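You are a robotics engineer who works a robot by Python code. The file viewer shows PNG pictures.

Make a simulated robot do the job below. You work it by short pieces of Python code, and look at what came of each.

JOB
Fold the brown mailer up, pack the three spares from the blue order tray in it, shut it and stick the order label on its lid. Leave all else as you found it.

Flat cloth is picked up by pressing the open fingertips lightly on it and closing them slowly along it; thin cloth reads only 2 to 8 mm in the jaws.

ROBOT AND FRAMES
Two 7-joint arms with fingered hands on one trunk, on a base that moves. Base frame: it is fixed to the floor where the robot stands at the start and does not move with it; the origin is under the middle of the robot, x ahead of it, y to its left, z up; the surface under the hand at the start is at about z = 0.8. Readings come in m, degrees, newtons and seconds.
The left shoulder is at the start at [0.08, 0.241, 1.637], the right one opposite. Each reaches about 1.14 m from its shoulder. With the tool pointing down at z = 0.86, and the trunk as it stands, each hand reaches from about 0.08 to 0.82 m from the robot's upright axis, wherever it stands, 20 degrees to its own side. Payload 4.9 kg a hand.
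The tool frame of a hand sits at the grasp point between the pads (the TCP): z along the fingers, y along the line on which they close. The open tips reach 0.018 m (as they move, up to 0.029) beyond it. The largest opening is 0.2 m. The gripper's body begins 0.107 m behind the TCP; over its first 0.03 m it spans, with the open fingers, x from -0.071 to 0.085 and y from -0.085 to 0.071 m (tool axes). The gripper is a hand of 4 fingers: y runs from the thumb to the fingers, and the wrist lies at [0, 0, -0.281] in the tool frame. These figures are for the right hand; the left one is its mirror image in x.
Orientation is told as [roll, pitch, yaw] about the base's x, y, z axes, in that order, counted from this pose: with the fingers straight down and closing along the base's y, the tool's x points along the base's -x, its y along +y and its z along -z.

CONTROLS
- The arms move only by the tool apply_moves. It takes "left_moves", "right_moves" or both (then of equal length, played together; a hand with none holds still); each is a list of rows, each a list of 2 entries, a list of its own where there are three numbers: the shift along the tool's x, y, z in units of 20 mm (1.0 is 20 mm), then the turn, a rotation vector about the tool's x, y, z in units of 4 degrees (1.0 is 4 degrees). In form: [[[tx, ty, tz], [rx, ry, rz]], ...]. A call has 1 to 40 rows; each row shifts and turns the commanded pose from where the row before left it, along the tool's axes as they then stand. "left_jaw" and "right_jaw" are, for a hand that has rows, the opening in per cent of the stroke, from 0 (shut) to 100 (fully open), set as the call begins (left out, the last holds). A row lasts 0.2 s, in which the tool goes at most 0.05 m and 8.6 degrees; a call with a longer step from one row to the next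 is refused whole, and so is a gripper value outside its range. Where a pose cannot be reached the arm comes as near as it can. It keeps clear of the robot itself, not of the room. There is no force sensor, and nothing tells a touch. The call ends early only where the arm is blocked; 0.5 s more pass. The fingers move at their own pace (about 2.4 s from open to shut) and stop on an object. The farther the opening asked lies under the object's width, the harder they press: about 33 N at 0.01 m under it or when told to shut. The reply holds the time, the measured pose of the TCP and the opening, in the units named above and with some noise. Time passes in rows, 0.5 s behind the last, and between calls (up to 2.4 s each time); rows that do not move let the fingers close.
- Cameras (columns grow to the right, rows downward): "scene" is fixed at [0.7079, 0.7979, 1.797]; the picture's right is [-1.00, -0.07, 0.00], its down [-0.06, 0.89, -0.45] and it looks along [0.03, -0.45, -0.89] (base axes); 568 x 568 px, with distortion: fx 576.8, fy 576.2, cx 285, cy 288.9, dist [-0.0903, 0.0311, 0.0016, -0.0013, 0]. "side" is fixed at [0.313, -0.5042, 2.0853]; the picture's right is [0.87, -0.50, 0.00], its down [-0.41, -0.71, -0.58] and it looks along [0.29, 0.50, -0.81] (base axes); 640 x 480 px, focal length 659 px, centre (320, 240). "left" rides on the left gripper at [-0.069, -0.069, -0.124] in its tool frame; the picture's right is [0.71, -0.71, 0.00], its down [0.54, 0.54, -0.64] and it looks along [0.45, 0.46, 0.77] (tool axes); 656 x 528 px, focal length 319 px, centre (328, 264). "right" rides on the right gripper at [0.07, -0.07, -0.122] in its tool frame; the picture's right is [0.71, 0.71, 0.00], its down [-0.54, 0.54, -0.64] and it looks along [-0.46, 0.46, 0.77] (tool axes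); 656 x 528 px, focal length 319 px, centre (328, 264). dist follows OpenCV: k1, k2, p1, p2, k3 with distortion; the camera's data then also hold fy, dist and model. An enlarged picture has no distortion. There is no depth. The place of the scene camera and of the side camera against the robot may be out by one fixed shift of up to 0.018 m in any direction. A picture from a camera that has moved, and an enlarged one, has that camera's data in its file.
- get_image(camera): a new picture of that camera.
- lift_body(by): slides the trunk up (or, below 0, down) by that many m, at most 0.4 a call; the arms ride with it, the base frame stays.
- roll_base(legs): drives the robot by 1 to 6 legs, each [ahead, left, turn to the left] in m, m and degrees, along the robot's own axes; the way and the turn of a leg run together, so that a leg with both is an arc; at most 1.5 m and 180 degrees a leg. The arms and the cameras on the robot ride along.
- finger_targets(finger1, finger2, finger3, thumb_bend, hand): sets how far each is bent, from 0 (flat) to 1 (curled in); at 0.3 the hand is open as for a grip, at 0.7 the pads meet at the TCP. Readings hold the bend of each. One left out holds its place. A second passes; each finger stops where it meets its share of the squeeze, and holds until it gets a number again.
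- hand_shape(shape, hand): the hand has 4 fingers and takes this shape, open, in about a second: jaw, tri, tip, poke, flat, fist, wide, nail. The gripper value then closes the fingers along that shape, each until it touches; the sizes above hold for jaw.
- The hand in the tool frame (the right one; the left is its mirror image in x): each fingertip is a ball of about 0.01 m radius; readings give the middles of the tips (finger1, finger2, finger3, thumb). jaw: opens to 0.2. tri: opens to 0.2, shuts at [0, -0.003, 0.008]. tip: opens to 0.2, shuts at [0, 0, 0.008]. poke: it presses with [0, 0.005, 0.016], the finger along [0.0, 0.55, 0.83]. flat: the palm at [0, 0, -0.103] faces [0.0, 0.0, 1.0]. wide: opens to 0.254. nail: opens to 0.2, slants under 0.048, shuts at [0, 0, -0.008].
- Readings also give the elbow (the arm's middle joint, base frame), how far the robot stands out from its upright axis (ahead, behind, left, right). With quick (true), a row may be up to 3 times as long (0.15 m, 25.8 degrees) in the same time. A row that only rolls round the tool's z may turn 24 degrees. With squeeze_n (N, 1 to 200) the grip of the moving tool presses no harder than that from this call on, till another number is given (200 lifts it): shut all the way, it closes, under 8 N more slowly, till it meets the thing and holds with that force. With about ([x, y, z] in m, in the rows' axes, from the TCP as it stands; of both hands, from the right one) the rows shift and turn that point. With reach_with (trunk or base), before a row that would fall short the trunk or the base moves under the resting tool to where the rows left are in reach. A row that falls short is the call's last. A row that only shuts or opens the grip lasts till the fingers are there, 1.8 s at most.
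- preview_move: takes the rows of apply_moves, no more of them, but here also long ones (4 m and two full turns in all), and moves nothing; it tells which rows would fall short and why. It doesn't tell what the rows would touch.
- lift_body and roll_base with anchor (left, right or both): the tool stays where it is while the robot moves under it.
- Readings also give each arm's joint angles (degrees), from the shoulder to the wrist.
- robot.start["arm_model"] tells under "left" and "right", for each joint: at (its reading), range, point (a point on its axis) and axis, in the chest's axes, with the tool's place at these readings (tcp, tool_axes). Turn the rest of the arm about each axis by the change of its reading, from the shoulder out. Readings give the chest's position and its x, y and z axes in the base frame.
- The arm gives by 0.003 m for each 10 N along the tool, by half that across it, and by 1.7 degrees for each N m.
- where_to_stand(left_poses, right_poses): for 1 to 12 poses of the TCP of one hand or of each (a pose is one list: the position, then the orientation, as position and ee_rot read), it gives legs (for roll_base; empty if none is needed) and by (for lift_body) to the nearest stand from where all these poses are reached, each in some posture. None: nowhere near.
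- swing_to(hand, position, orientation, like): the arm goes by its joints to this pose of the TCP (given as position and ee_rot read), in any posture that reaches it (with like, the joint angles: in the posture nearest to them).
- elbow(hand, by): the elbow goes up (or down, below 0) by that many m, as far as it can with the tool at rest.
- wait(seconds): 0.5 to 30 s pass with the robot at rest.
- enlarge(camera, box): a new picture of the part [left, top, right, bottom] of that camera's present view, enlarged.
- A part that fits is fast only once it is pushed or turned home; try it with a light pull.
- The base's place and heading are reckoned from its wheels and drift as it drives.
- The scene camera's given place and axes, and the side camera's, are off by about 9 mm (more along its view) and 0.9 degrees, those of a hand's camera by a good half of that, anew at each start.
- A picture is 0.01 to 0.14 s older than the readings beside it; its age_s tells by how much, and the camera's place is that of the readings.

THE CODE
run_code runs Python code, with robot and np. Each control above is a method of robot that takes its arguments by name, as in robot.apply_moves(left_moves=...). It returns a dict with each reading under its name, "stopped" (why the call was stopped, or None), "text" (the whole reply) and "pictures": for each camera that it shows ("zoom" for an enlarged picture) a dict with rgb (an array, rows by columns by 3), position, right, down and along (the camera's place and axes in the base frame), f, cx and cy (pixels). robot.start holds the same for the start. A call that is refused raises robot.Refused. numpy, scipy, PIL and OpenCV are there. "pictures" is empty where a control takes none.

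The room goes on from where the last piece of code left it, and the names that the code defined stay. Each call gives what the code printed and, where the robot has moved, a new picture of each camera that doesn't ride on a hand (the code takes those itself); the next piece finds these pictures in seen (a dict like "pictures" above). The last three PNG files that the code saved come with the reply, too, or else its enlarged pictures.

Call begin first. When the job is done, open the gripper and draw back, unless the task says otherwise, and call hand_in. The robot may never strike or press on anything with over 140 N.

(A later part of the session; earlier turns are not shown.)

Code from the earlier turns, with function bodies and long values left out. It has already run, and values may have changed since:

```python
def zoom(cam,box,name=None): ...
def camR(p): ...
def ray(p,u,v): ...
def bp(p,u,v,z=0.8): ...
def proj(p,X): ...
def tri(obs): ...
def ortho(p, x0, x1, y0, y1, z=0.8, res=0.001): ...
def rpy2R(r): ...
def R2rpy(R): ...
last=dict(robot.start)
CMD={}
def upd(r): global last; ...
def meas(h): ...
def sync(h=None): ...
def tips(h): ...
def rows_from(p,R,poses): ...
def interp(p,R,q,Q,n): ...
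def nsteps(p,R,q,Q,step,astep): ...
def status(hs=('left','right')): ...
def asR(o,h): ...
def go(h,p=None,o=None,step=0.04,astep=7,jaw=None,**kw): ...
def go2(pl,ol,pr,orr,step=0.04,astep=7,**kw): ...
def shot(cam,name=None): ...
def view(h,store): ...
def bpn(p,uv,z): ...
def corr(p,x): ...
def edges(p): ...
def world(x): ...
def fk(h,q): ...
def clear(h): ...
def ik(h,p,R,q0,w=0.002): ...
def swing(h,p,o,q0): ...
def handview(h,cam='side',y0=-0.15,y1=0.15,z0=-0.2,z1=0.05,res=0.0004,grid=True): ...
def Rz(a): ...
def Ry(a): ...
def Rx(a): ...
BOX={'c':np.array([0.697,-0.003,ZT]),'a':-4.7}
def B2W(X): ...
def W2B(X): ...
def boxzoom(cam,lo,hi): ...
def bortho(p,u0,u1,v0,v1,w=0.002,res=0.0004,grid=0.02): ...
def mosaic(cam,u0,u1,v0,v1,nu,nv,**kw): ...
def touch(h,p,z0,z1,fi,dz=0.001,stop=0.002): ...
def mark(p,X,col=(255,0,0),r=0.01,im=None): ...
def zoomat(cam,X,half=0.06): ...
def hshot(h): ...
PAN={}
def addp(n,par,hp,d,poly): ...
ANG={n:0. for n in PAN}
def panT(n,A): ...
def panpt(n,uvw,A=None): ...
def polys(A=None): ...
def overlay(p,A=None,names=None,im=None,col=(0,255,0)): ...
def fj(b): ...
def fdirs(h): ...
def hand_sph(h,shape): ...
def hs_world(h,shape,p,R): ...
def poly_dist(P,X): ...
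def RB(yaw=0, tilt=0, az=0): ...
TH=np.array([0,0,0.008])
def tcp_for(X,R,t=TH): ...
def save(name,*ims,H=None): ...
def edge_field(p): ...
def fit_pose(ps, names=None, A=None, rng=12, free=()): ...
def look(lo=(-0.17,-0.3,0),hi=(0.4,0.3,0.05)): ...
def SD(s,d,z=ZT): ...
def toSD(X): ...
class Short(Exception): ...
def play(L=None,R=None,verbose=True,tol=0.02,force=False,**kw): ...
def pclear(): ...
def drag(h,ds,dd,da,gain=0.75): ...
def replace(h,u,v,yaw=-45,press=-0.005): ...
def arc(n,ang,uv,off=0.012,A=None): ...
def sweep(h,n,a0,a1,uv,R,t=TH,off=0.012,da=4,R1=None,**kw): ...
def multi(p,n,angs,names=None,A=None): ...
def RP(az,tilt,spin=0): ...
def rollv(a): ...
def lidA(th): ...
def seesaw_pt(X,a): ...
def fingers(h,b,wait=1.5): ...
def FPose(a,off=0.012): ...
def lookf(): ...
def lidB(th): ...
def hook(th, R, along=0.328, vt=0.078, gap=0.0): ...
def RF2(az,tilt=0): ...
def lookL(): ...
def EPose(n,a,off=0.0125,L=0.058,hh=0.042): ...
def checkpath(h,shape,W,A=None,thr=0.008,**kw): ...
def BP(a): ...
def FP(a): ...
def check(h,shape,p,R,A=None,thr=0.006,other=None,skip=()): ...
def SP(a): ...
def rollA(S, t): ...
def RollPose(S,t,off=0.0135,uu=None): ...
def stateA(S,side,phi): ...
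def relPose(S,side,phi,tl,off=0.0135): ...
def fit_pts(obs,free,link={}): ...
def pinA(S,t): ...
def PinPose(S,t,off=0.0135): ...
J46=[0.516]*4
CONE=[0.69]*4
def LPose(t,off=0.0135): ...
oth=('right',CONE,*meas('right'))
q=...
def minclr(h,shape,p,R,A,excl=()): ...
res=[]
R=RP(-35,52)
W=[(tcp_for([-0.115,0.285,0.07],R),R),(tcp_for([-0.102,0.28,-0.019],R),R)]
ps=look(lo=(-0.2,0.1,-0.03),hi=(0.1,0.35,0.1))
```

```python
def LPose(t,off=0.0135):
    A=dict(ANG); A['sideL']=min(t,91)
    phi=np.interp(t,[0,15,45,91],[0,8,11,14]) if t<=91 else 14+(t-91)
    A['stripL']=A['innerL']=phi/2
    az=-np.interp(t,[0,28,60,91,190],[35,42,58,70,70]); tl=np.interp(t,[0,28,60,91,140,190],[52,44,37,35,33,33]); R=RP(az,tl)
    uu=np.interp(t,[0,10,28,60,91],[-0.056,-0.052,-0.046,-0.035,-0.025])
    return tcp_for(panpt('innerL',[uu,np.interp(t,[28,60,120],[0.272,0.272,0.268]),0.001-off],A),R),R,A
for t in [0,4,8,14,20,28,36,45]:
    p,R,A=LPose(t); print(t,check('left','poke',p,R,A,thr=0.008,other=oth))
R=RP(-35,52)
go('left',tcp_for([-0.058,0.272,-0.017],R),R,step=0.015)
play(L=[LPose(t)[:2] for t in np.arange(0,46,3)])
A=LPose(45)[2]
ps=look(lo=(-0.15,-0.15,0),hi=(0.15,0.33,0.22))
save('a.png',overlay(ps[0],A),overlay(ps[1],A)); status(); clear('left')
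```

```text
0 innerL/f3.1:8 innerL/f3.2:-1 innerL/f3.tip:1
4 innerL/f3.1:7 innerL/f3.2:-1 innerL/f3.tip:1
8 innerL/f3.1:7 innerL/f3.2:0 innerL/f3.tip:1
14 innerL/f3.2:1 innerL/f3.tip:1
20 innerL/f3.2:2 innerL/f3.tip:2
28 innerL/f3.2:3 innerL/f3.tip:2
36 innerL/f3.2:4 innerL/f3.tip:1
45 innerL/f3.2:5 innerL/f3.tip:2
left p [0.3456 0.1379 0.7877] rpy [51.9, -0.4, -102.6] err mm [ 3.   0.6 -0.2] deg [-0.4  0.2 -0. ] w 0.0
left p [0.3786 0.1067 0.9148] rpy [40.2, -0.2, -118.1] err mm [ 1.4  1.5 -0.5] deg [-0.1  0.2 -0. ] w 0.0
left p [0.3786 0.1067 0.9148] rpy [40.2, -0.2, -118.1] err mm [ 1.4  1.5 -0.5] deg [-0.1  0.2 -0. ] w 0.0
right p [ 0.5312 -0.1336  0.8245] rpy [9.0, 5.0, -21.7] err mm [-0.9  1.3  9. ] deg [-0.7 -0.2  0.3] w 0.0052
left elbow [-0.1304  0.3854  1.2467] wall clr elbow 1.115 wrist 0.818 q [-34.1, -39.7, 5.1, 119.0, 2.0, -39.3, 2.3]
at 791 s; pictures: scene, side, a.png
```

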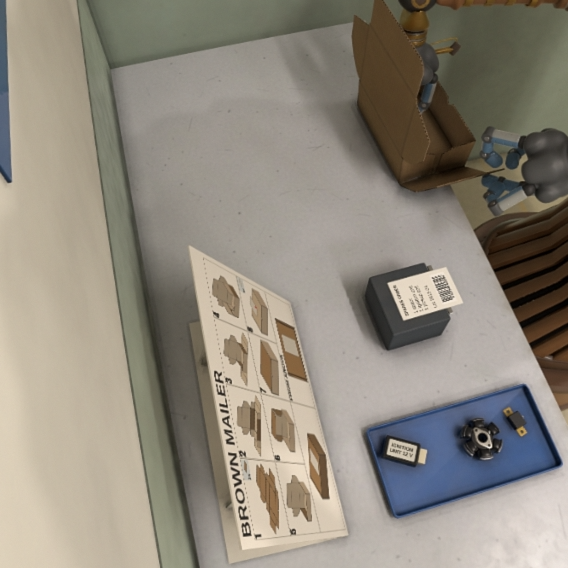

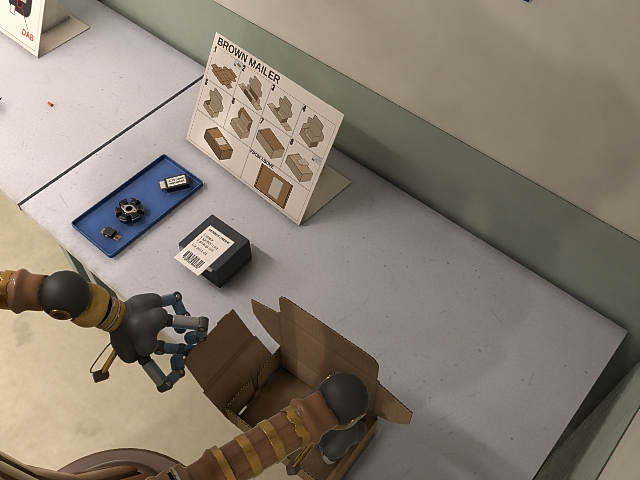

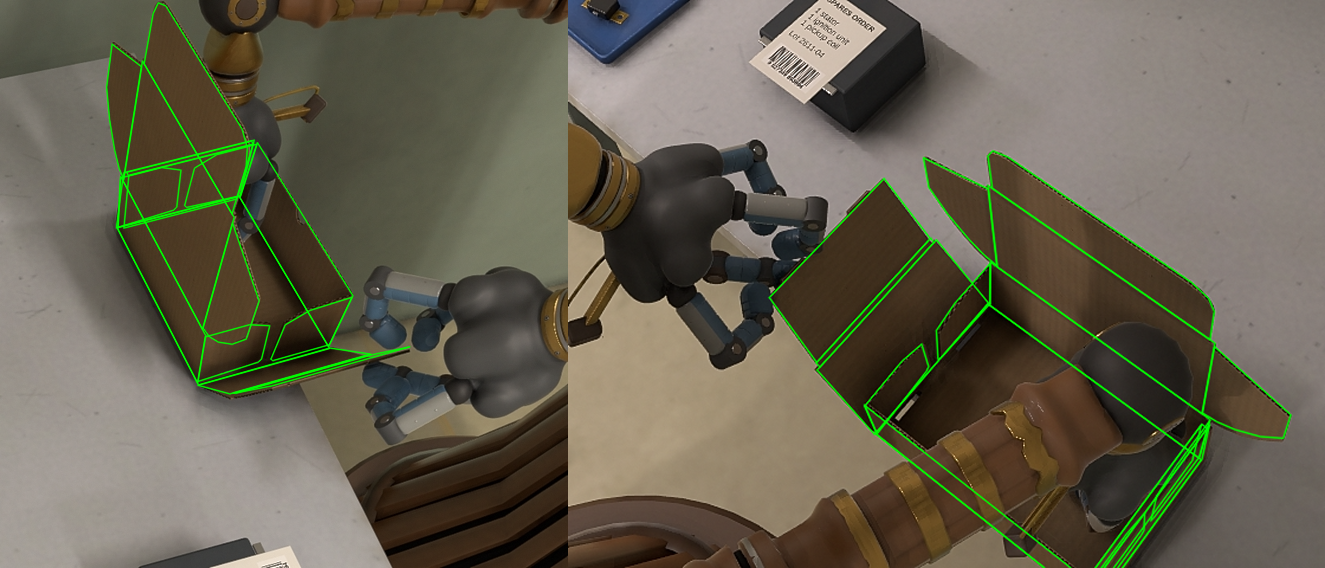

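```python
play(L=[LPose(t)[:2] for t in list(np.arange(48,91,3))+[91]])
A=LPose(91)[2]
ps=look(lo=(-0.15,-0.15,0),hi=(0.15,0.25,0.25))
save('a.png',overlay(ps[0],A),overlay(ps[1],A)); save('b.png',ps[0]['rgb'],ps[1]['rgb']); status(); clear('left')
```

```text
left p [0.4382 0.0083 0.9571] rpy [35.4, -0.2, -137.3] err mm [ 2.   1.8 -1.7] deg [-0.4 -0.1  0.3] w 0.0
left p [0.4382 0.0083 0.9571] rpy [35.4, -0.2, -137.3] err mm [ 2.   1.8 -1.7] deg [-0.4 -0.1  0.3] w 0.0
right p [ 0.5312 -0.1338  0.8241] rpy [9.1, 5.1, -21.7] err mm [-0.9  1.1  8.6] deg [-0.6 -0.2  0.3] w 0.0054
left elbow [-0.0143  0.3596  1.1923] wall clr elbow 1.053 wrist 0.721 q [-47.5, -25.0, 14.6, 118.8, 14.7, -60.1, -14.6]
at 795 s; pictures: scene, side, a.png, b.png
```

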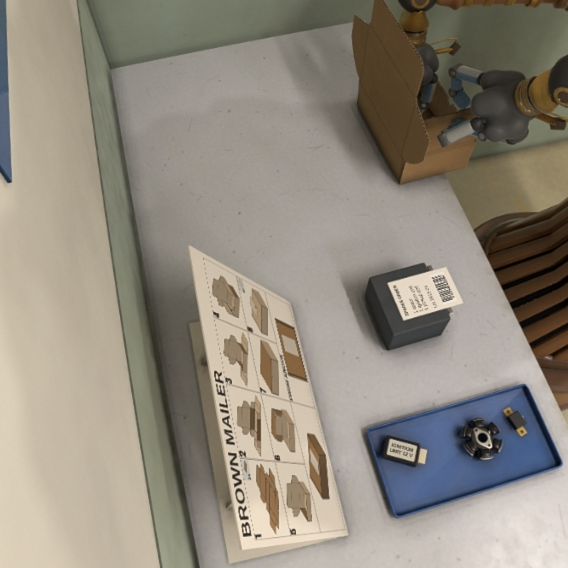

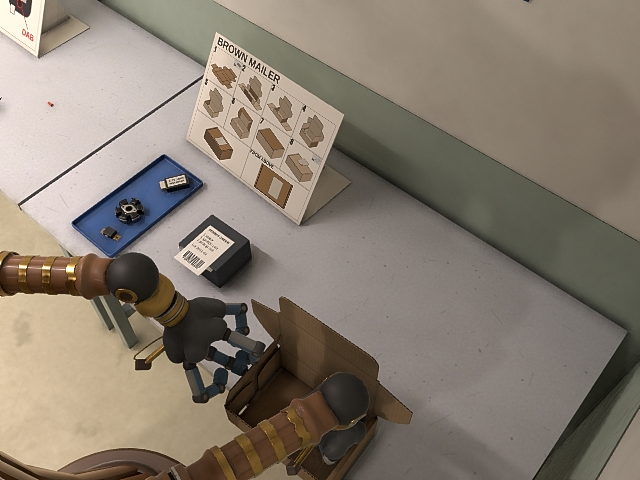

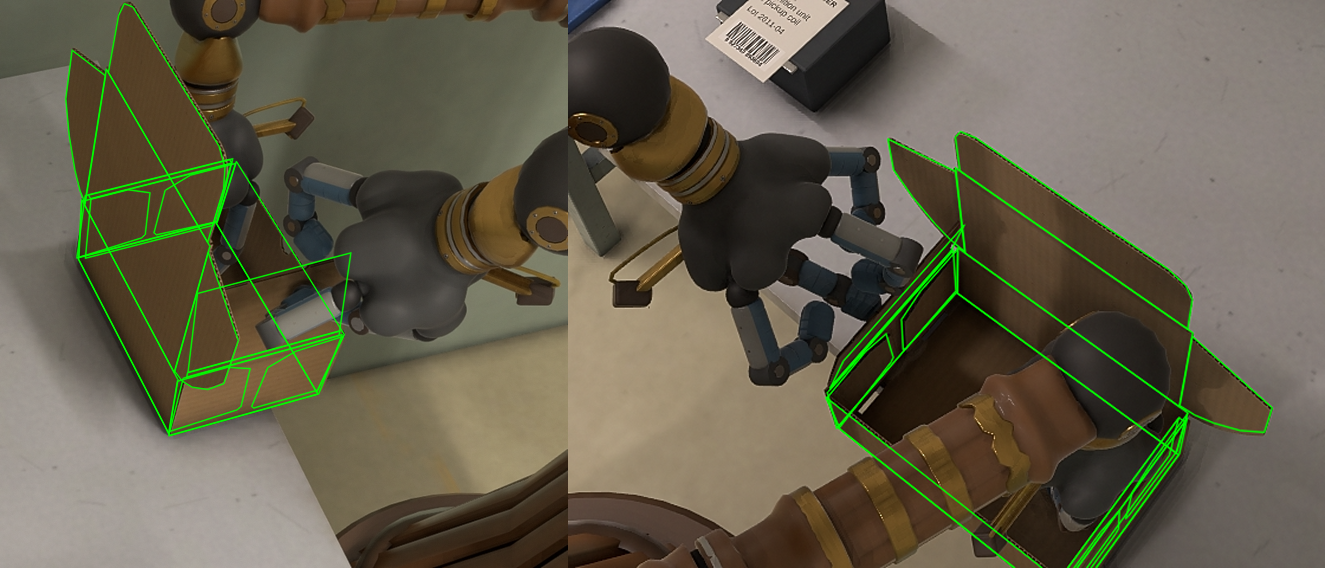

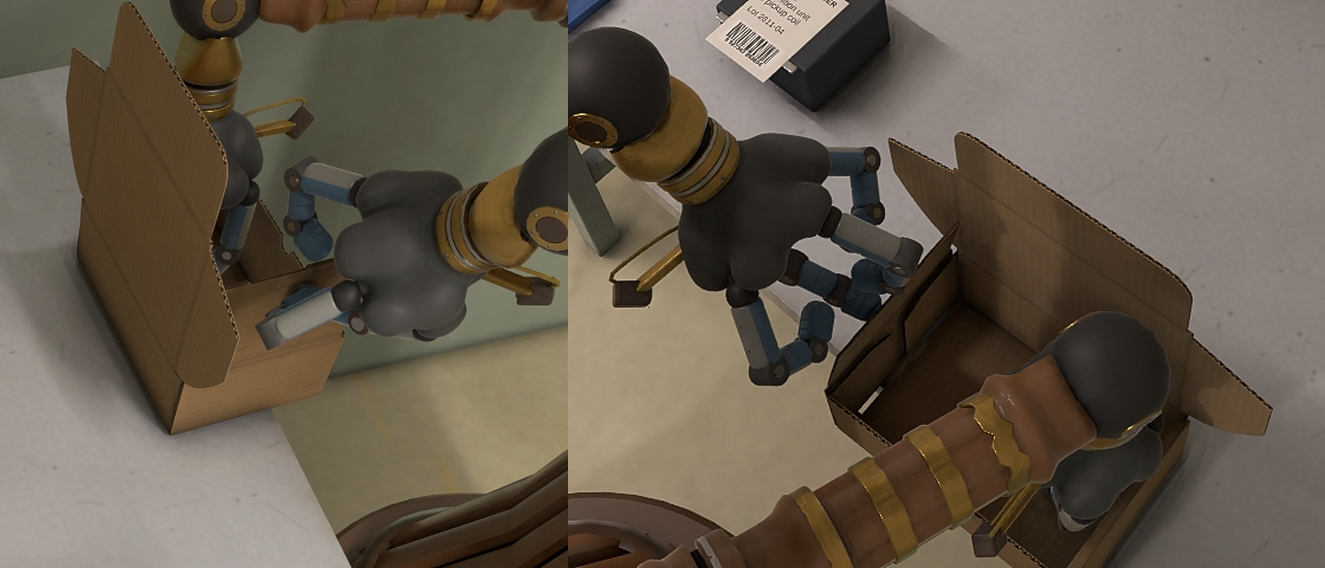

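```python
def LPose(t,off=0.0135):
    A=dict(ANG); A['sideL']=min(t,91)
    phi=np.interp(t,[0,15,45,91],[0,8,11,14]) if t<=91 else 14+(t-91)
    A['stripL']=A['innerL']=phi/2
    az=-np.interp(t,[0,28,60,91,190],[35,42,58,70,70]); tl=np.interp(t,[0,28,60,91,140,190],[52,44,37,35,33,24]); R=RP(az,tl)
    uu=np.interp(t,[0,10,28,60,91],[-0.056,-0.052,-0.046,-0.035,-0.025])
    return tcp_for(panpt('innerL',[uu,np.interp(t,[28,60,120,180],[0.272,0.272,0.268,0.262]),0.001-off],A),R),R,A
for t in [120,140,150,160,170,180,188]:
    p,R,A=LPose(t); print(t,check('left','poke',p,R,A,thr=0.012,other=oth))
play(L=[LPose(t)[:2] for t in np.arange(95,156,5)])
A=LPose(155)[2]
ps=look(lo=(-0.15,-0.15,0),hi=(0.15,0.25,0.25))
save('a.png',overlay(ps[0],A),overlay(ps[1],A)); save('b.png',ps[0]['rgb'],ps[1]['rgb']); status(); clear('left')
```

```text
120 innerL/f3.2:10 innerL/f3.tip:2
140 innerL/f3.2:8 innerL/f3.tip:1
150 innerL/f3.2:8 innerL/f3.tip:1
160 innerL/f3.2:7 innerL/f3.tip:1 hand/f1.1:10 hand/f1.2:10
170 innerL/f3.2:6 innerL/f3.tip:1 hand/f1.1:2 hand/f1.2:4
180 innerL/f3.2:4 innerL/f3.tip:2 hand/f1.0:8 hand/f1.1:-4 hand/f1.2:3
188 innerL/f3.1:11 innerL/f3.2:3 innerL/f3.tip:1 hand/f1.0:0 hand/f1.1:-10 hand/f1.2:4
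left p [ 0.4596 -0.0416  0.9183] rpy [30.4, -0.1, -137.4] err mm [2.8 1.3 0.1] deg [-0.1  0.   0.2] w 0.0
left p [ 0.4596 -0.0416  0.9183] rpy [30.4, -0.1, -137.4] err mm [2.8 1.3 0.1] deg [-0.1  0.   0.2] w 0.0
right p [ 0.5314 -0.1336  0.8243] rpy [9.1, 5.1, -21.7] err mm [-0.7  1.3  8.8] deg [-0.6 -0.2  0.3] w 0.0053
left elbow [0.0311 0.3086 1.1748] wall clr elbow 0.989 wrist 0.648 q [-48.1, -16.0, 11.8, 109.3, 9.1, -63.7, -11.6]
at 798 s; pictures: scene, side, a.png, b.png
```

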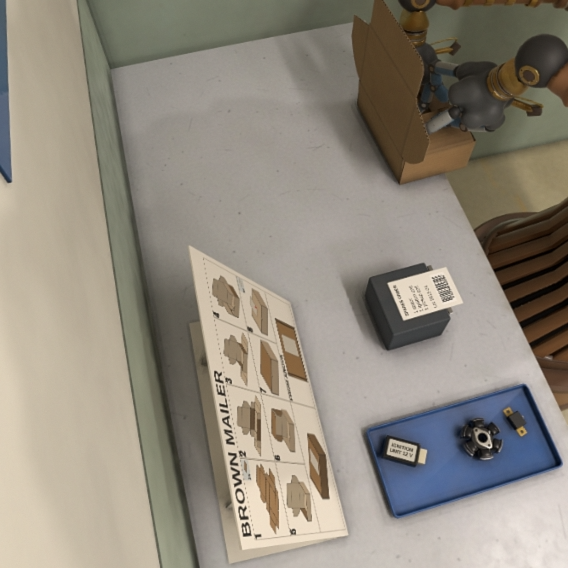

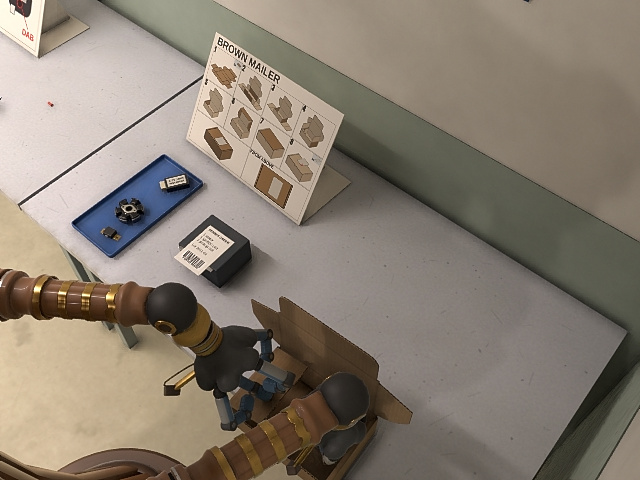

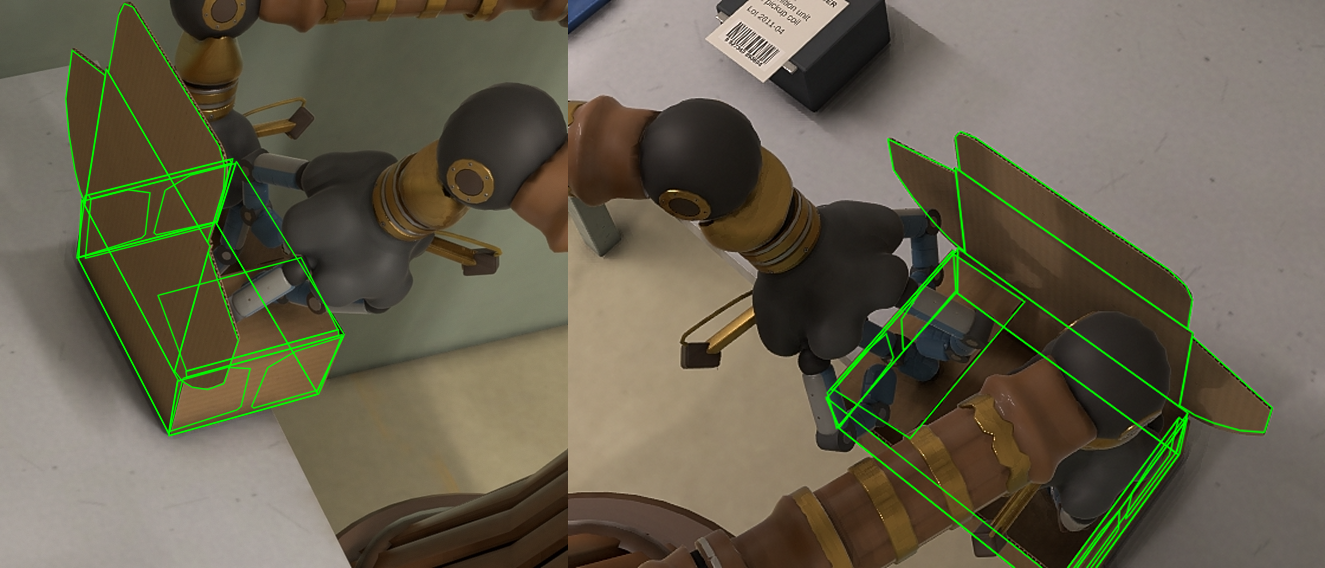

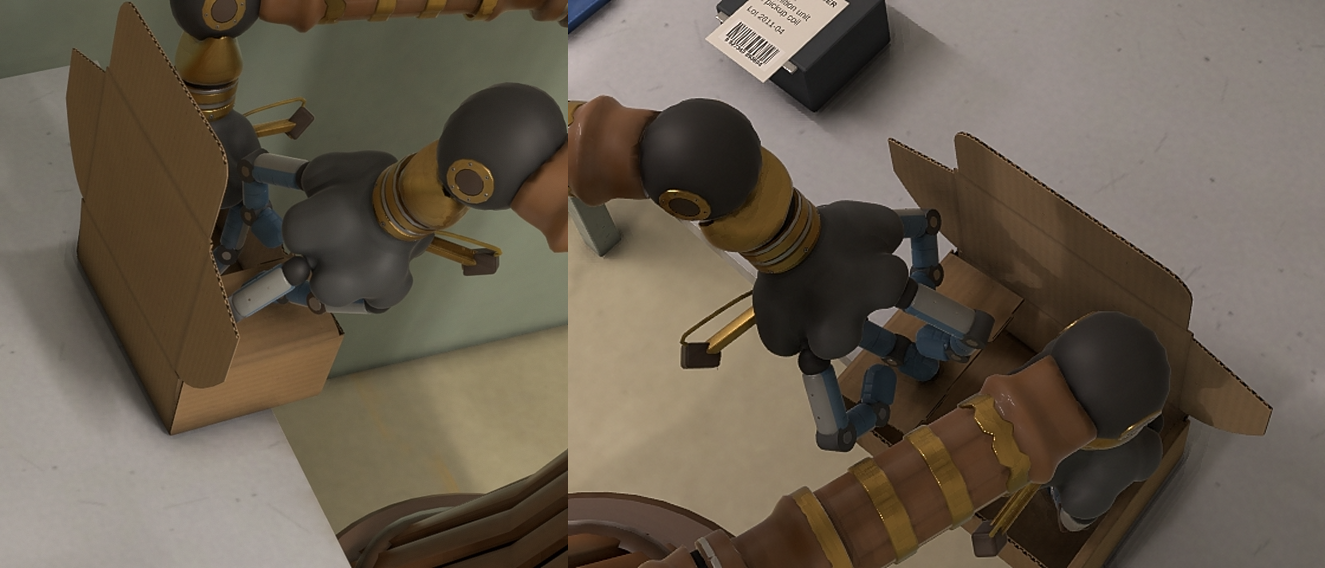

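```python
def LP2(side,phi,tl=33,az=-70,uu=-0.025,vv=0.264,off=0.0135):
    A=stateA('L',side,phi); R=RP(az,tl)
    return tcp_for(panpt('innerL',[uu,vv,0.001-off],A),R),R,A
oth=('right',CONE,*meas('right'))
for az in [-55,-70,-85]:
  for tl in [28,34,38]:
    for phi in [100,110,118]:
        p,R,A=LP2(91,phi,tl,az); print(az,tl,phi,check('left','poke',p,R,A,thr=0.007,other=oth))
```

```text
-55 28 100 innerL/f3.2:5 innerL/f3.tip:2 hand/f1.1:4
-55 28 110 innerL/f3.2:3 innerL/f3.tip:1 hand/f1.1:1
-55 28 118 innerL/f3.1:6 innerL/f3.2:2 innerL/f3.tip:1 hand/f1.1:-1
-55 34 100 innerL/f3.2:4 innerL/f3.tip:2
-55 34 110 innerL/f3.1:7 innerL/f3.2:2 innerL/f3.tip:1
-55 34 118 stripL/f2.2:6 stripL/f3.1:4 innerL/f2.2:6 innerL/f3.1:2 innerL/f3.2:1 innerL/f3.tip:1
-55 38 100 innerL/f3.2:3 innerL/f3.tip:2
-55 38 110 innerL/f3.1:4 innerL/f3.2:2 innerL/f3.tip:1
-55 38 118 sideL/f3.1:4 stripL/f2.2:4 stripL/f3.0:6 stripL/f3.1:0 innerL/f2.2:4 innerL/f3.0:6 innerL/f3.1:-1 innerL/f3.2:-1 innerL/f3.tip:1
-70 28 100 innerL/f3.2:4 innerL/f3.tip:2 hand/f1.1:-2 hand/f1.2:3
-70 28 110 innerL/f3.2:3 innerL/f3.tip:1 hand/f1.0:5 hand/f1.1:-5 hand/f1.2:5
-70 28 118 stripL/f3.1:7 innerL/f3.1:4 innerL/f3.2:2 innerL/f3.tip:1 hand/f1.0:3 hand/f1.1:-7
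-70 34 100 innerL/f3.2:3 innerL/f3.tip:2
-70 34 110 innerL/f3.1:5 innerL/f3.2:2 innerL/f3.tip:1 hand/f1.1:5
-70 34 118 sideL/f3.1:5 stripL/f3.1:0 innerL/f3.1:-0 innerL/f3.2:-0 innerL/f3.tip:1 hand/f1.1:4
-70 38 100 innerL/f3.2:3 innerL/f3.tip:2
-70 38 110 stripL/f3.1:4 innerL/f3.1:2 innerL/f3.2:1 innerL/f3.tip:1
-70 38 118 fearL/f3.1:5 sideL/f3.1:1 stripL/f3.1:-4 innerL/f3.1:-4 innerL/f3.2:-2 innerL/f3.tip:1
-85 28 100 lid/f2.1:5 innerL/f3.2:4 innerL/f3.tip:2 hand/f1.1:-3 hand/f1.2:2
-85 28 110 lid/f2.1:5 innerL/f3.2:3 innerL/f3.tip:1 hand/f1.0:5 hand/f1.1:-7 hand/f1.2:4
-85 28 118 lid/f2.1:6 stripL/f3.1:5 innerL/f3.1:3 innerL/f3.2:1 innerL/f3.tip:1 hand/f1.0:2 hand/f1.1:-8
-85 34 100 lid/f2.1:6 innerL/f3.2:3 innerL/f3.tip:2 hand/f1.1:7
-85 34 110 lid/f2.1:6 stripL/f3.1:7 innerL/f3.1:4 innerL/f3.2:2 innerL/f3.tip:1 hand/f1.1:4
-85 34 118 lid/f2.1:6 sideL/f3.1:3 stripL/f3.1:-0 innerL/f3.1:-1 innerL/f3.2:-1 innerL/f3.tip:1 hand/f1.1:3
-85 38 100 lid/f2.1:6 flapL/f2.1:6 innerL/f3.2:3 innerL/f3.tip:2
-85 38 110 lid/f2.1:6 flapL/f2.1:7 stripL/f3.1:3 innerL/f3.1:2 innerL/f3.2:1 innerL/f3.tip:1
-85 38 118 lid/f2.1:7 fearL/f3.1:4 flapL/f2.1:7 sideL/f3.1:-1 stripL/f3.1:-4 innerL/f3.1:-5 innerL/f3.2:-3 innerL/f3.tip:1
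at 798 s; pictures: none, as the robot has not moved
```

```python
P=[LP2(91,phi,tl,az)[:2] for phi,tl,az in [(80,32,-66),(85,33,-62),(90,33,-59),(95,33,-57),(100,33,-57),(105,33,-57),(109,33,-57),(113,33,-57)]]
play(L=P)
A=stateA('L',91,113)
ps=look(lo=(-0.15,-0.15,0),hi=(0.15,0.25,0.25))
save('a.png',overlay(ps[0],A),overlay(ps[1],A))
K=[(91,105),(91,97),(89,90),(85,84),(80,78),(75,73),(70,69),(65,64),(60,58),(56,52)]
for s_,ph in K[::3]:
    p,R,A=LP2(s_,ph,33,-57); print(check('left','poke',p,R,A,thr=0.007,other=oth))
play(L=[LP2(s_,ph,33,-57)[:2] for s_,ph in K])
p,R=CMD['left']; go('left',p+Rz(BOX['a'])@np.array([-0.01,0.05,0.05]),R)
A=stateA('L',68,69)
ps=look(lo=(-0.15,-0.15,0),hi=(0.15,0.25,0.25))
save('b.png',overlay(ps[0],A),overlay(ps[1],A)); status(); clear('left')
```

```text
left p [ 0.4606 -0.0473  0.8832] rpy [33.3, -0.2, -124.5] err mm [2.8 0.6 1.2] deg [-0.3 -0.1  0.1] w 0.0
innerL/f3.2:3 innerL/f3.tip:1
innerL/f3.2:7 innerL/f3.tip:1
innerL/f3.tip:1
innerL/f3.tip:1
left p [0.4211 0.0502 0.9361] rpy [33.4, -0.3, -124.5] err mm [ 3.4  0.8 -2.9] deg [-0.5 -0.2  0.1] w 0.0
left p [0.3895 0.0913 0.9864] rpy [33.4, -0.3, -124.5] err mm [ 0.1 -0.5 -2.6] deg [-0.5 -0.2  0.1] w 0.0
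left p [0.3895 0.0913 0.9864] rpy [33.4, -0.3, -124.5] err mm [ 0.1 -0.5 -2.6] deg [-0.5 -0.2  0.1] w 0.0
right p [ 0.5312 -0.1336  0.8242] rpy [9.1, 4.9, -21.6] err mm [-0.9  1.3  8.7] deg [-0.6 -0.4  0.4] w 0.0054
left elbow [-0.0779  0.4148  1.2313] wall clr elbow 1.126 wrist 0.791 q [-45.2, -36.6, 13.0, 130.0, 7.5, -60.9, 0.9]
at 803 s; pictures: scene, side, a.png, b.png
```

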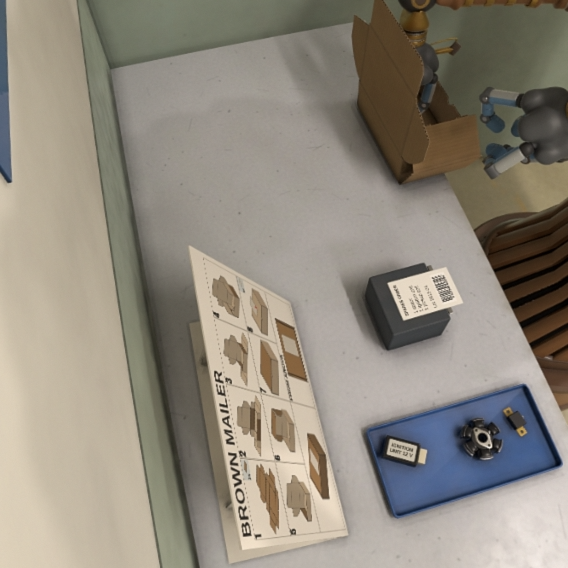

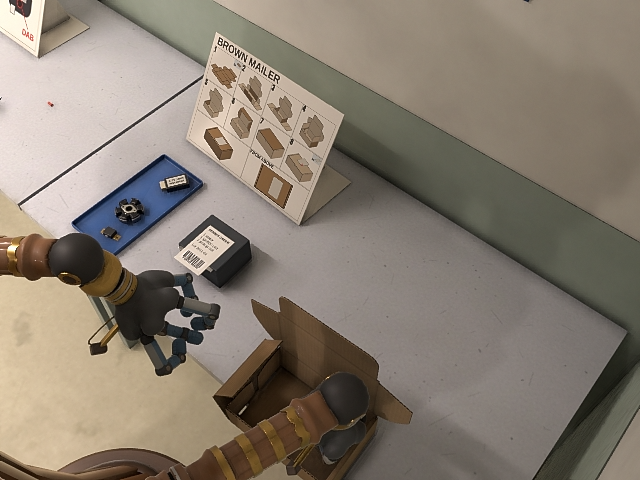

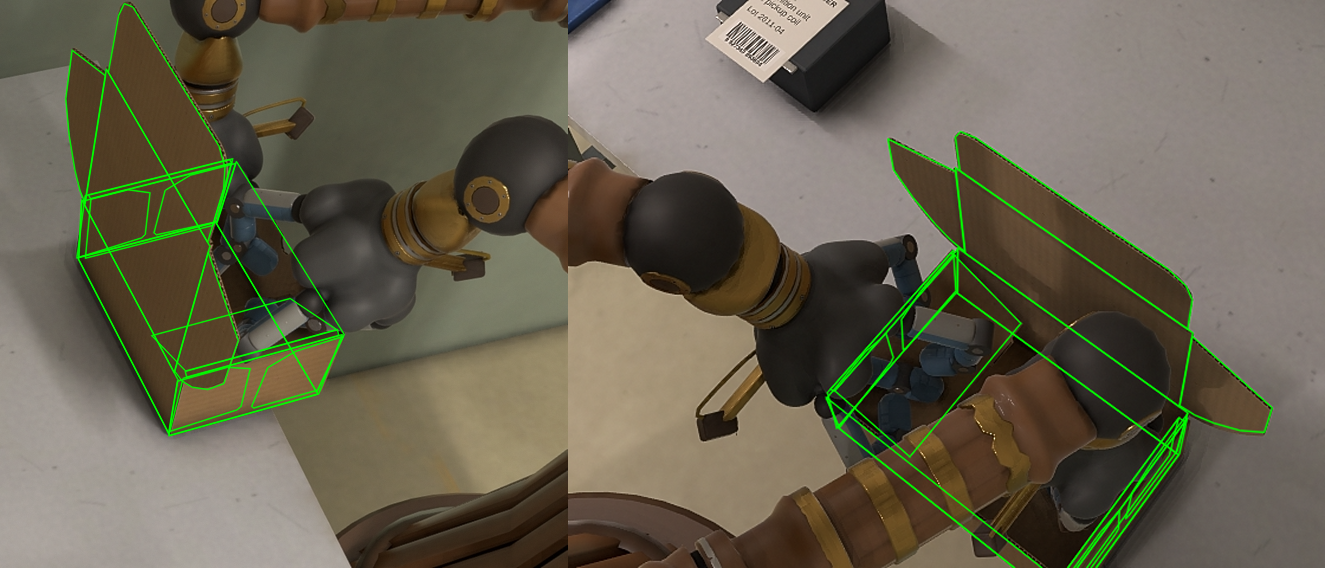

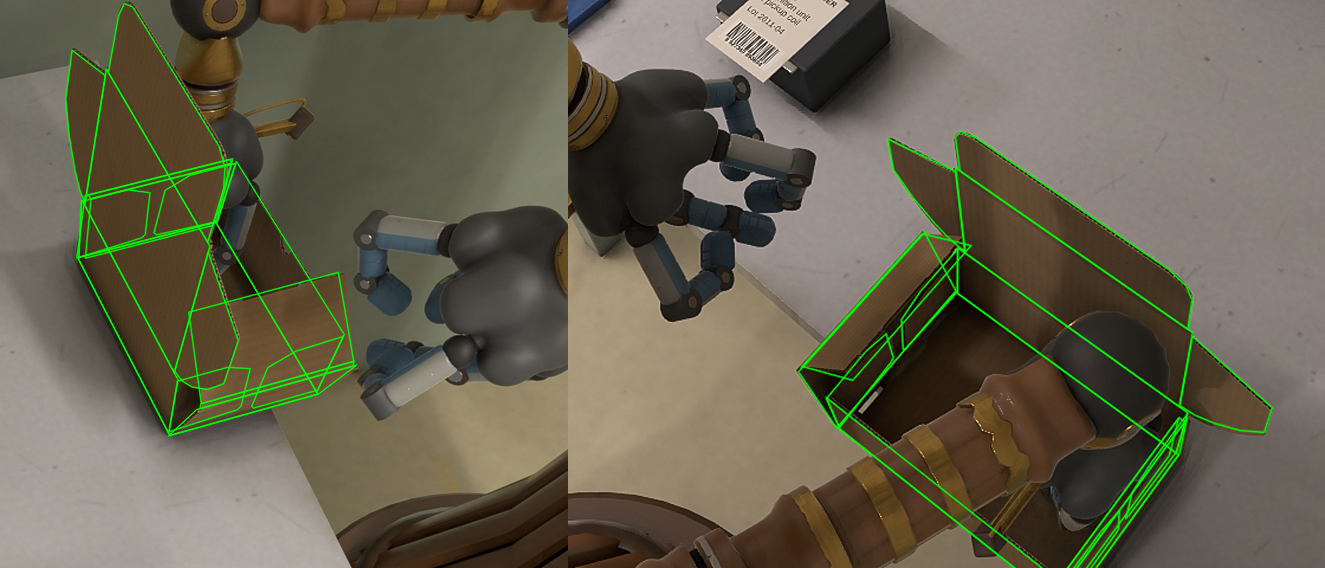

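```python
ANG.update(sideL=68,stripL=33,innerL=33)
print(J46, fdirs('left'))
RJ=RB(-135,4,0)
def jtips(b): return np.array([d*fj(b)[4]+[0,0,fj(b)[5]] for d in fdirs('left')])
tj=jtips(J46[0]); Rb=Rz(-BOX['a'])@RJ
print((tj@Rb.T).round(3))
tin=tj[np.argsort((tj@Rb.T)[:,1])[:2]].mean(0)
def JP(side,phi,off=0.0115,vv=0.266,uu=-0.003):
    A=stateA('L',side,phi)
    return tcp_for(panpt('innerL',[uu,vv,0.001-off],A),RJ,tin),RJ,A
q=np.array(last['left_joint angles'])
for s_,ph in [(60,58),(68,66),(76,74),(84,82),(91,92),(91,105),(91,120),(91,130)]:
    p,R,A=JP(s_,ph); q,e=ik('left',p,R,q); print(s_,ph,W2B(p).round(3),np.round(q),round(e,3),check('left',J46,p,R,A,thr=0.008,other=oth))
for v,h,ph in [(0.101,0.075,125),(0.101,0.062,138)]:
    p=B2W([0,v,h]); print(check('left',J46,p,RJ,stateA('L',91,ph),thr=0.008,other=oth))
```

```text
[0.516, 0.516, 0.516, 0.516] [[-1.  0.  0.]
 [ 0.  1.  0.]
 [ 1.  0.  0.]
 [ 0. -1.  0.]]
[[-0.039 -0.04  -0.011]
 [ 0.04  -0.04  -0.005]
 [ 0.04   0.04  -0.005]
 [-0.039  0.04  -0.011]]
60 58 [-0.004  0.183  0.143] [ -45.  -10.   15.  112.   -1. -101.    7.] 0.001 innerL/f0.1:6 innerL/f0.2:-2 innerL/f0.tip:-2 innerL/f1.2:1 innerL/f1.tip:1
68 66 [-0.004  0.157  0.14 ] [ -45.   -7.   14.  110.   -1. -101.    8.] 0.0 innerL/f0.2:-0 innerL/f0.tip:-2 innerL/f1.2:4 innerL/f1.tip:1
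76 74 [-0.004  0.132  0.133] [ -46.   -4.   13.  106.   -2. -100.   10.] 0.0 innerL/f0.2:1 innerL/f0.tip:-3 innerL/f1.2:7 innerL/f1.tip:2
84 82 [-0.004  0.111  0.12 ] [-47.  -2.  13. 102.  -3. -98.  11.] 0.0 innerL/f0.2:3 innerL/f0.tip:-3 innerL/f1.tip:2
91 92 [-0.004  0.095  0.103] [-47.  -1.  12.  98.  -3. -96.  12.] 0.0 sideL/f3.tip:7 stripL/f3.tip:7 innerL/f0.2:4 innerL/f0.tip:-3 innerL/f1.tip:2
91 105 [-0.004  0.094  0.089] [-47.  -1.  12.  96.  -3. -94.  12.] 0.0 fearL/f3.2:8 fearL/f3.tip:3 bearL/f2.tip:5 sideL/f2.tip:3 sideL/f3.2:7 sideL/f3.tip:3 stripL/f2.tip:3 stripL/f3.2:7 stripL/f3.tip:4 innerL/f0.2:5 innerL/f0.tip:-3 innerL/f1.tip:2 innerL/f2.tip:8
91 120 [-0.004  0.097  0.073] [-47.  -1.  13.  94.  -3. -91.  12.] 0.0 fearL/f3.tip:6 bearL/f2.tip:7 sideL/f2.tip:6 sideL/f3.tip:6 innerL/f0.2:5 innerL/f0.tip:-3 innerL/f1.tip:2
91 130 [-0.004  0.101  0.064] [-47.  -1.  13.  93.  -3. -90.  12.] 0.0 innerL/f0.2:5 innerL/f0.tip:-3 innerL/f1.tip:2
innerL/f0.tip:2 innerL/f1.tip:6
innerL/f0.tip:5
at 803 s; pictures: none, as the robot has not moved
```

```python
p=B2W([-0.04,0.27,0.2]); checkpath('left','poke',[(p,RJ)]); print(check('left',[0.3]*4,p,RJ,thr=0.015,other=oth))
go('left',p,RJ)
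upd(robot.hand_shape(shape='jaw',hand='left'))
go('left',jaw=46); upd(robot.wait(seconds=1)); print(last['left_bend'],last['left_fingertips'])
p=B2W([-0.003,0.175,0.165]); checkpath('left',J46,[(p,RJ)],other=oth)
go('left',p,RJ)
ps=look(lo=(-0.15,-0.15,0),hi=(0.15,0.25,0.25))
save('a.png',overlay(ps[0],names=['sideL','innerL']),overlay(ps[1],names=['sideL','innerL']),overlay(hshot('left'),names=['sideL','innerL','floor','front','back'])); clear('left')
```

```text
leg 0 {}

left p [0.3671 0.1433 0.9994] rpy [3.1, 2.5, -112.2] err mm [ 0.9  2.3 -0.6] deg [-0.4 -0.1  0.3] w 0.0
left p [0.3673 0.1437 0.9992] rpy [2.8, 2.6, -112.3] err mm [ 1.1  2.7 -0.8] deg [-0.2  0.1  0.2] w 0.0923
[0.52, 0.52, 0.52, 0.51] [[-0.0564, 0.0002, 0.0077], [0.0004, 0.056, 0.0081], [0.0558, 0.0001, 0.0081], [-0.0003, -0.0559, 0.0083]]
leg 0 {}
left p [0.4369 0.0683 0.9663] rpy [2.6, 2.7, -112.3] err mm [0.3 1.  1.3] deg [-0.   0.3  0.2] w 0.0931
left elbow [0.0691 0.2681 1.1691] wall clr elbow 0.939 wrist 0.627 q [-44.8, -8.7, 14.8, 115.1, -0.9, -104.4, 7.6]
at 810 s; pictures: scene, side, a.png
```

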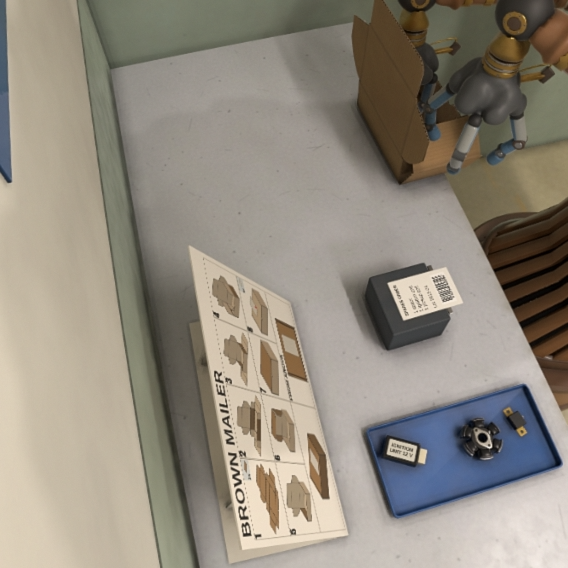

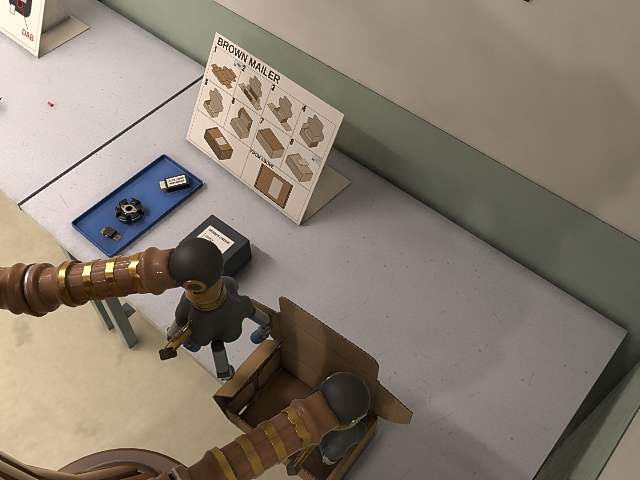

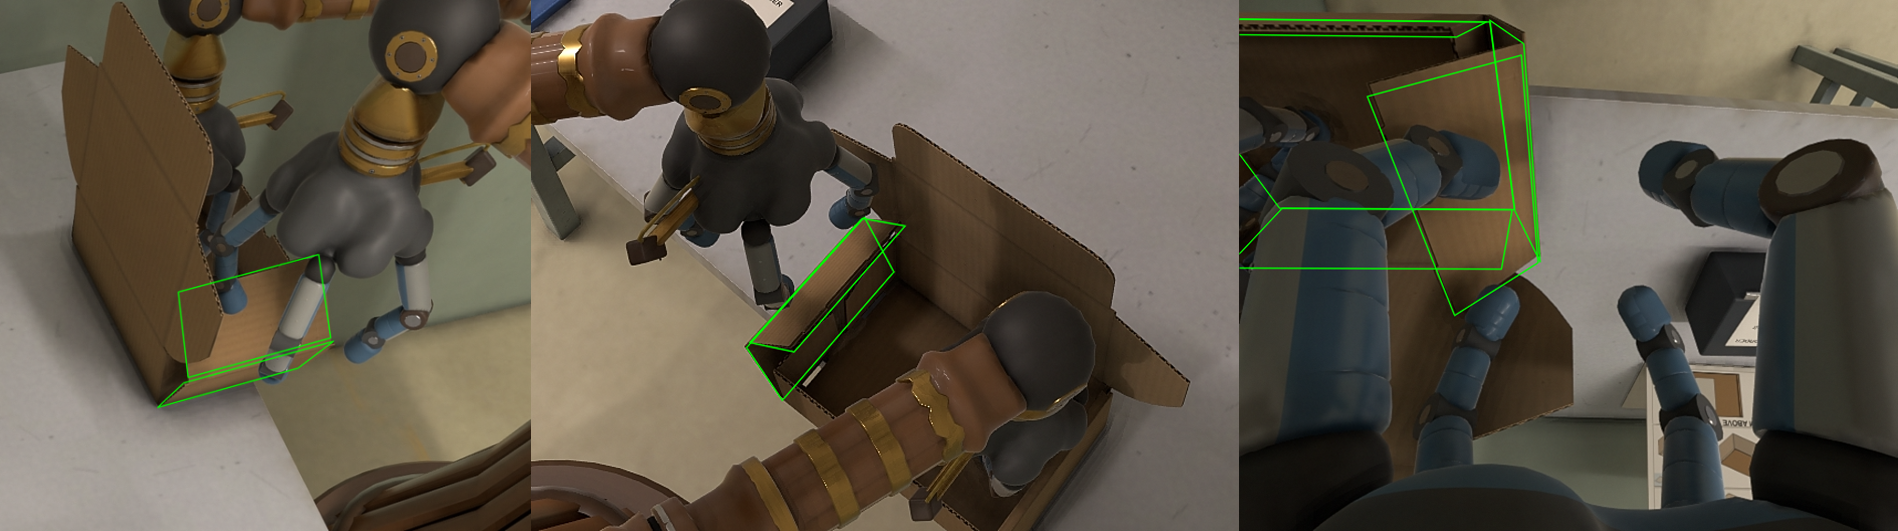

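```python
K=[(0.168,0.152),(0.158,0.143),(0.146,0.139),(0.133,0.135),(0.121,0.129),(0.112,0.121),(0.105,0.112),(0.101,0.102),(0.100,0.092),(0.100,0.082),(0.101,0.072),(0.101,0.062)]
play(L=[(B2W([-0.003,v,h]),RJ) for v,h in K])
print(last['left_fingertips'])
A=stateA('L',91,135)
ps=look(lo=(-0.15,-0.15,0),hi=(0.15,0.25,0.2))
save('a.png',overlay(ps[0],A,names=['sideL','innerL']),overlay(ps[1],A,names=['sideL','innerL']),overlay(hshot('left'),A,names=['sideL','innerL','floor','front','back'])); clear('left'); status()
```

```text
left p [ 0.4659 -0.0021  0.86  ] rpy [2.8, 2.5, -112.3] err mm [ 1. -1. -2.] deg [-0.3  0.2  0.2] w 0.0927
[[-0.0564, 0.0002, 0.0077], [0.0004, 0.056, 0.0081], [0.0558, 0.0001, 0.0081], [-0.0003, -0.0559, 0.0083]]
left elbow [0.1071 0.2269 1.168 ] wall clr elbow 0.887 wrist 0.552 q [-45.6, -1.5, 11.3, 93.4, -2.7, -89.6, 12.0]
left p [ 0.4659 -0.0021  0.86  ] rpy [2.8, 2.5, -112.3] err mm [ 1. -1. -2.] deg [-0.3  0.2  0.2] w 0.0927
right p [ 0.5316 -0.1343  0.8239] rpy [9.3, 5.2, -21.7] err mm [-0.5  0.6  8.4] deg [-0.3 -0.2  0.3] w 0.0058
at 813 s; pictures: scene, side, a.png
```

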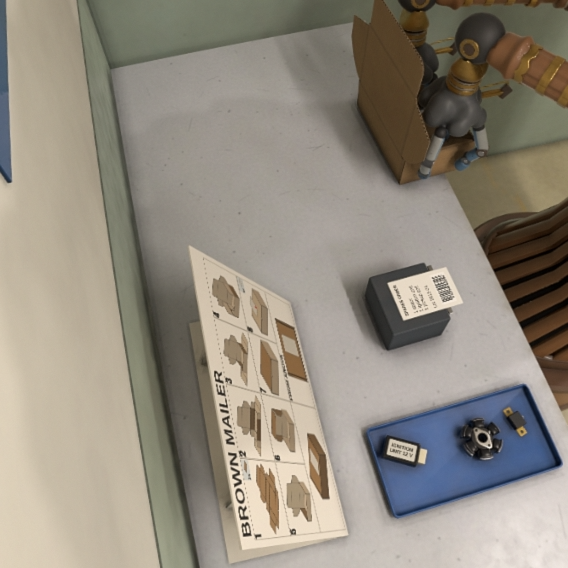

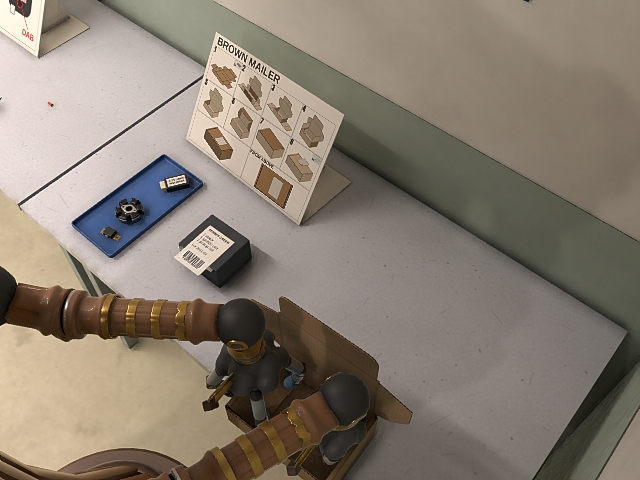

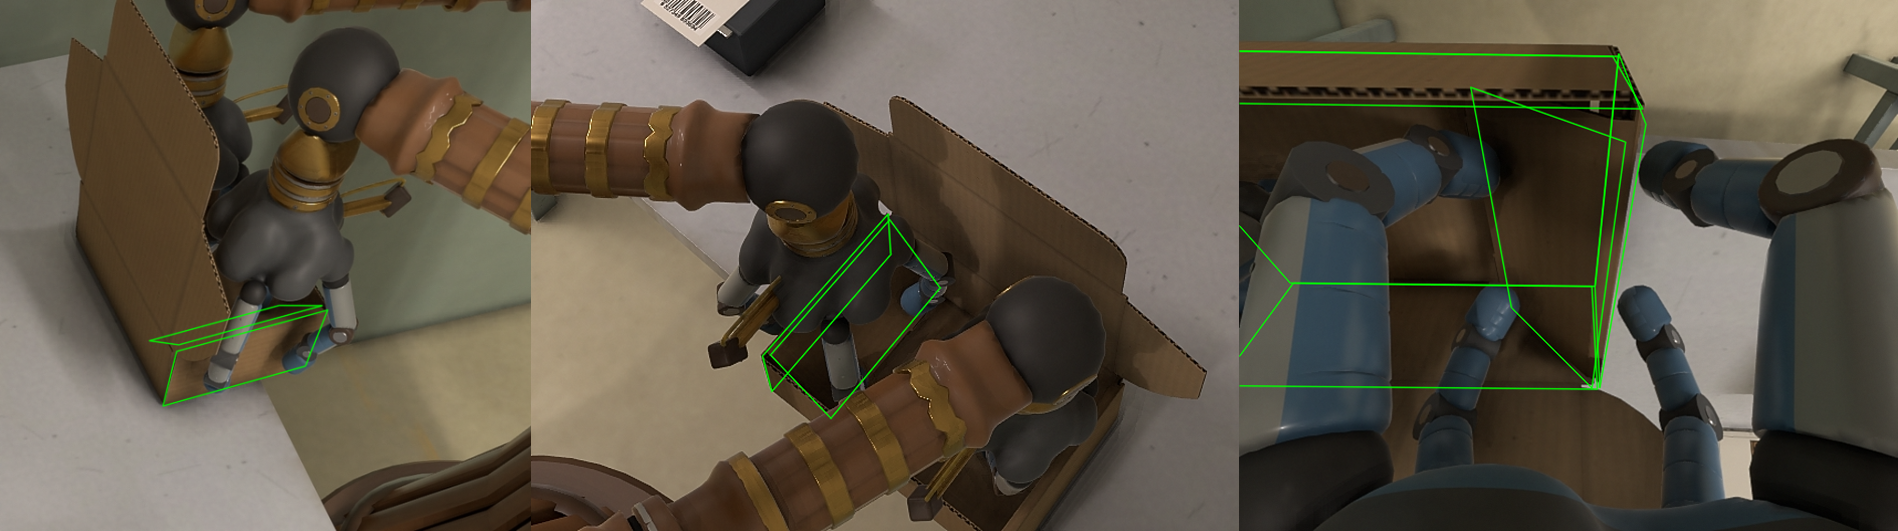

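```python
def tipsB(h): 
    p,R=meas(h); return W2B(p+np.array(last[h+'_fingertips'])@R.T).round(4)
go('left',B2W([-0.003,0.108,0.048]),RJ,step=0.004,jaw=34,squeeze_n=20); print(tipsB('left'))
go('left',B2W([-0.003,0.113,0.035]),RJ,step=0.004,jaw=26); print(tipsB('left'))
a=hshot('left')['rgb']
go('left',B2W([-0.003,0.1165,0.034]),RJ,step=0.001,jaw=0); upd(robot.wait(seconds=1)); print(tipsB('left'),last['left_width'])
b=hshot('left')['rgb']
save('a.png',a,b)
```

```text
left p [0.4643 0.0058 0.847 ] rpy [2.8, 2.5, -112.3] err mm [ 2.1  0.4 -1. ] deg [-0.3  0.2  0.2] w 0.0751
[[-0.0309  0.0759  0.0387]
 [ 0.0286  0.0774  0.0432]
 [ 0.0282  0.1366  0.0435]
 [-0.0317  0.1391  0.038 ]]
left p [0.4618 0.0094 0.8326] rpy [2.8, 2.5, -112.3] err mm [ 1.5 -0.6 -2.4] deg [-0.3  0.2  0.2] w 0.0705
[[-0.0288  0.0833  0.0244]
 [ 0.0259  0.0845  0.0288]
 [ 0.025   0.138   0.0289]
 [-0.0311  0.1411  0.0245]]
left p [0.464  0.0088 0.8348] rpy [3.4, 2.2, -112.4] err mm [ 5.  -4.4  0.8] deg [-0.8 -0.3  0.1] w 0.06
[[-0.0175  0.0874  0.0319]
 [ 0.0172  0.0884  0.0342]
 [ 0.0153  0.1297  0.0348]
 [-0.0195  0.1301  0.0317]] 0.06
at 819 s; pictures: scene, side, a.png
```

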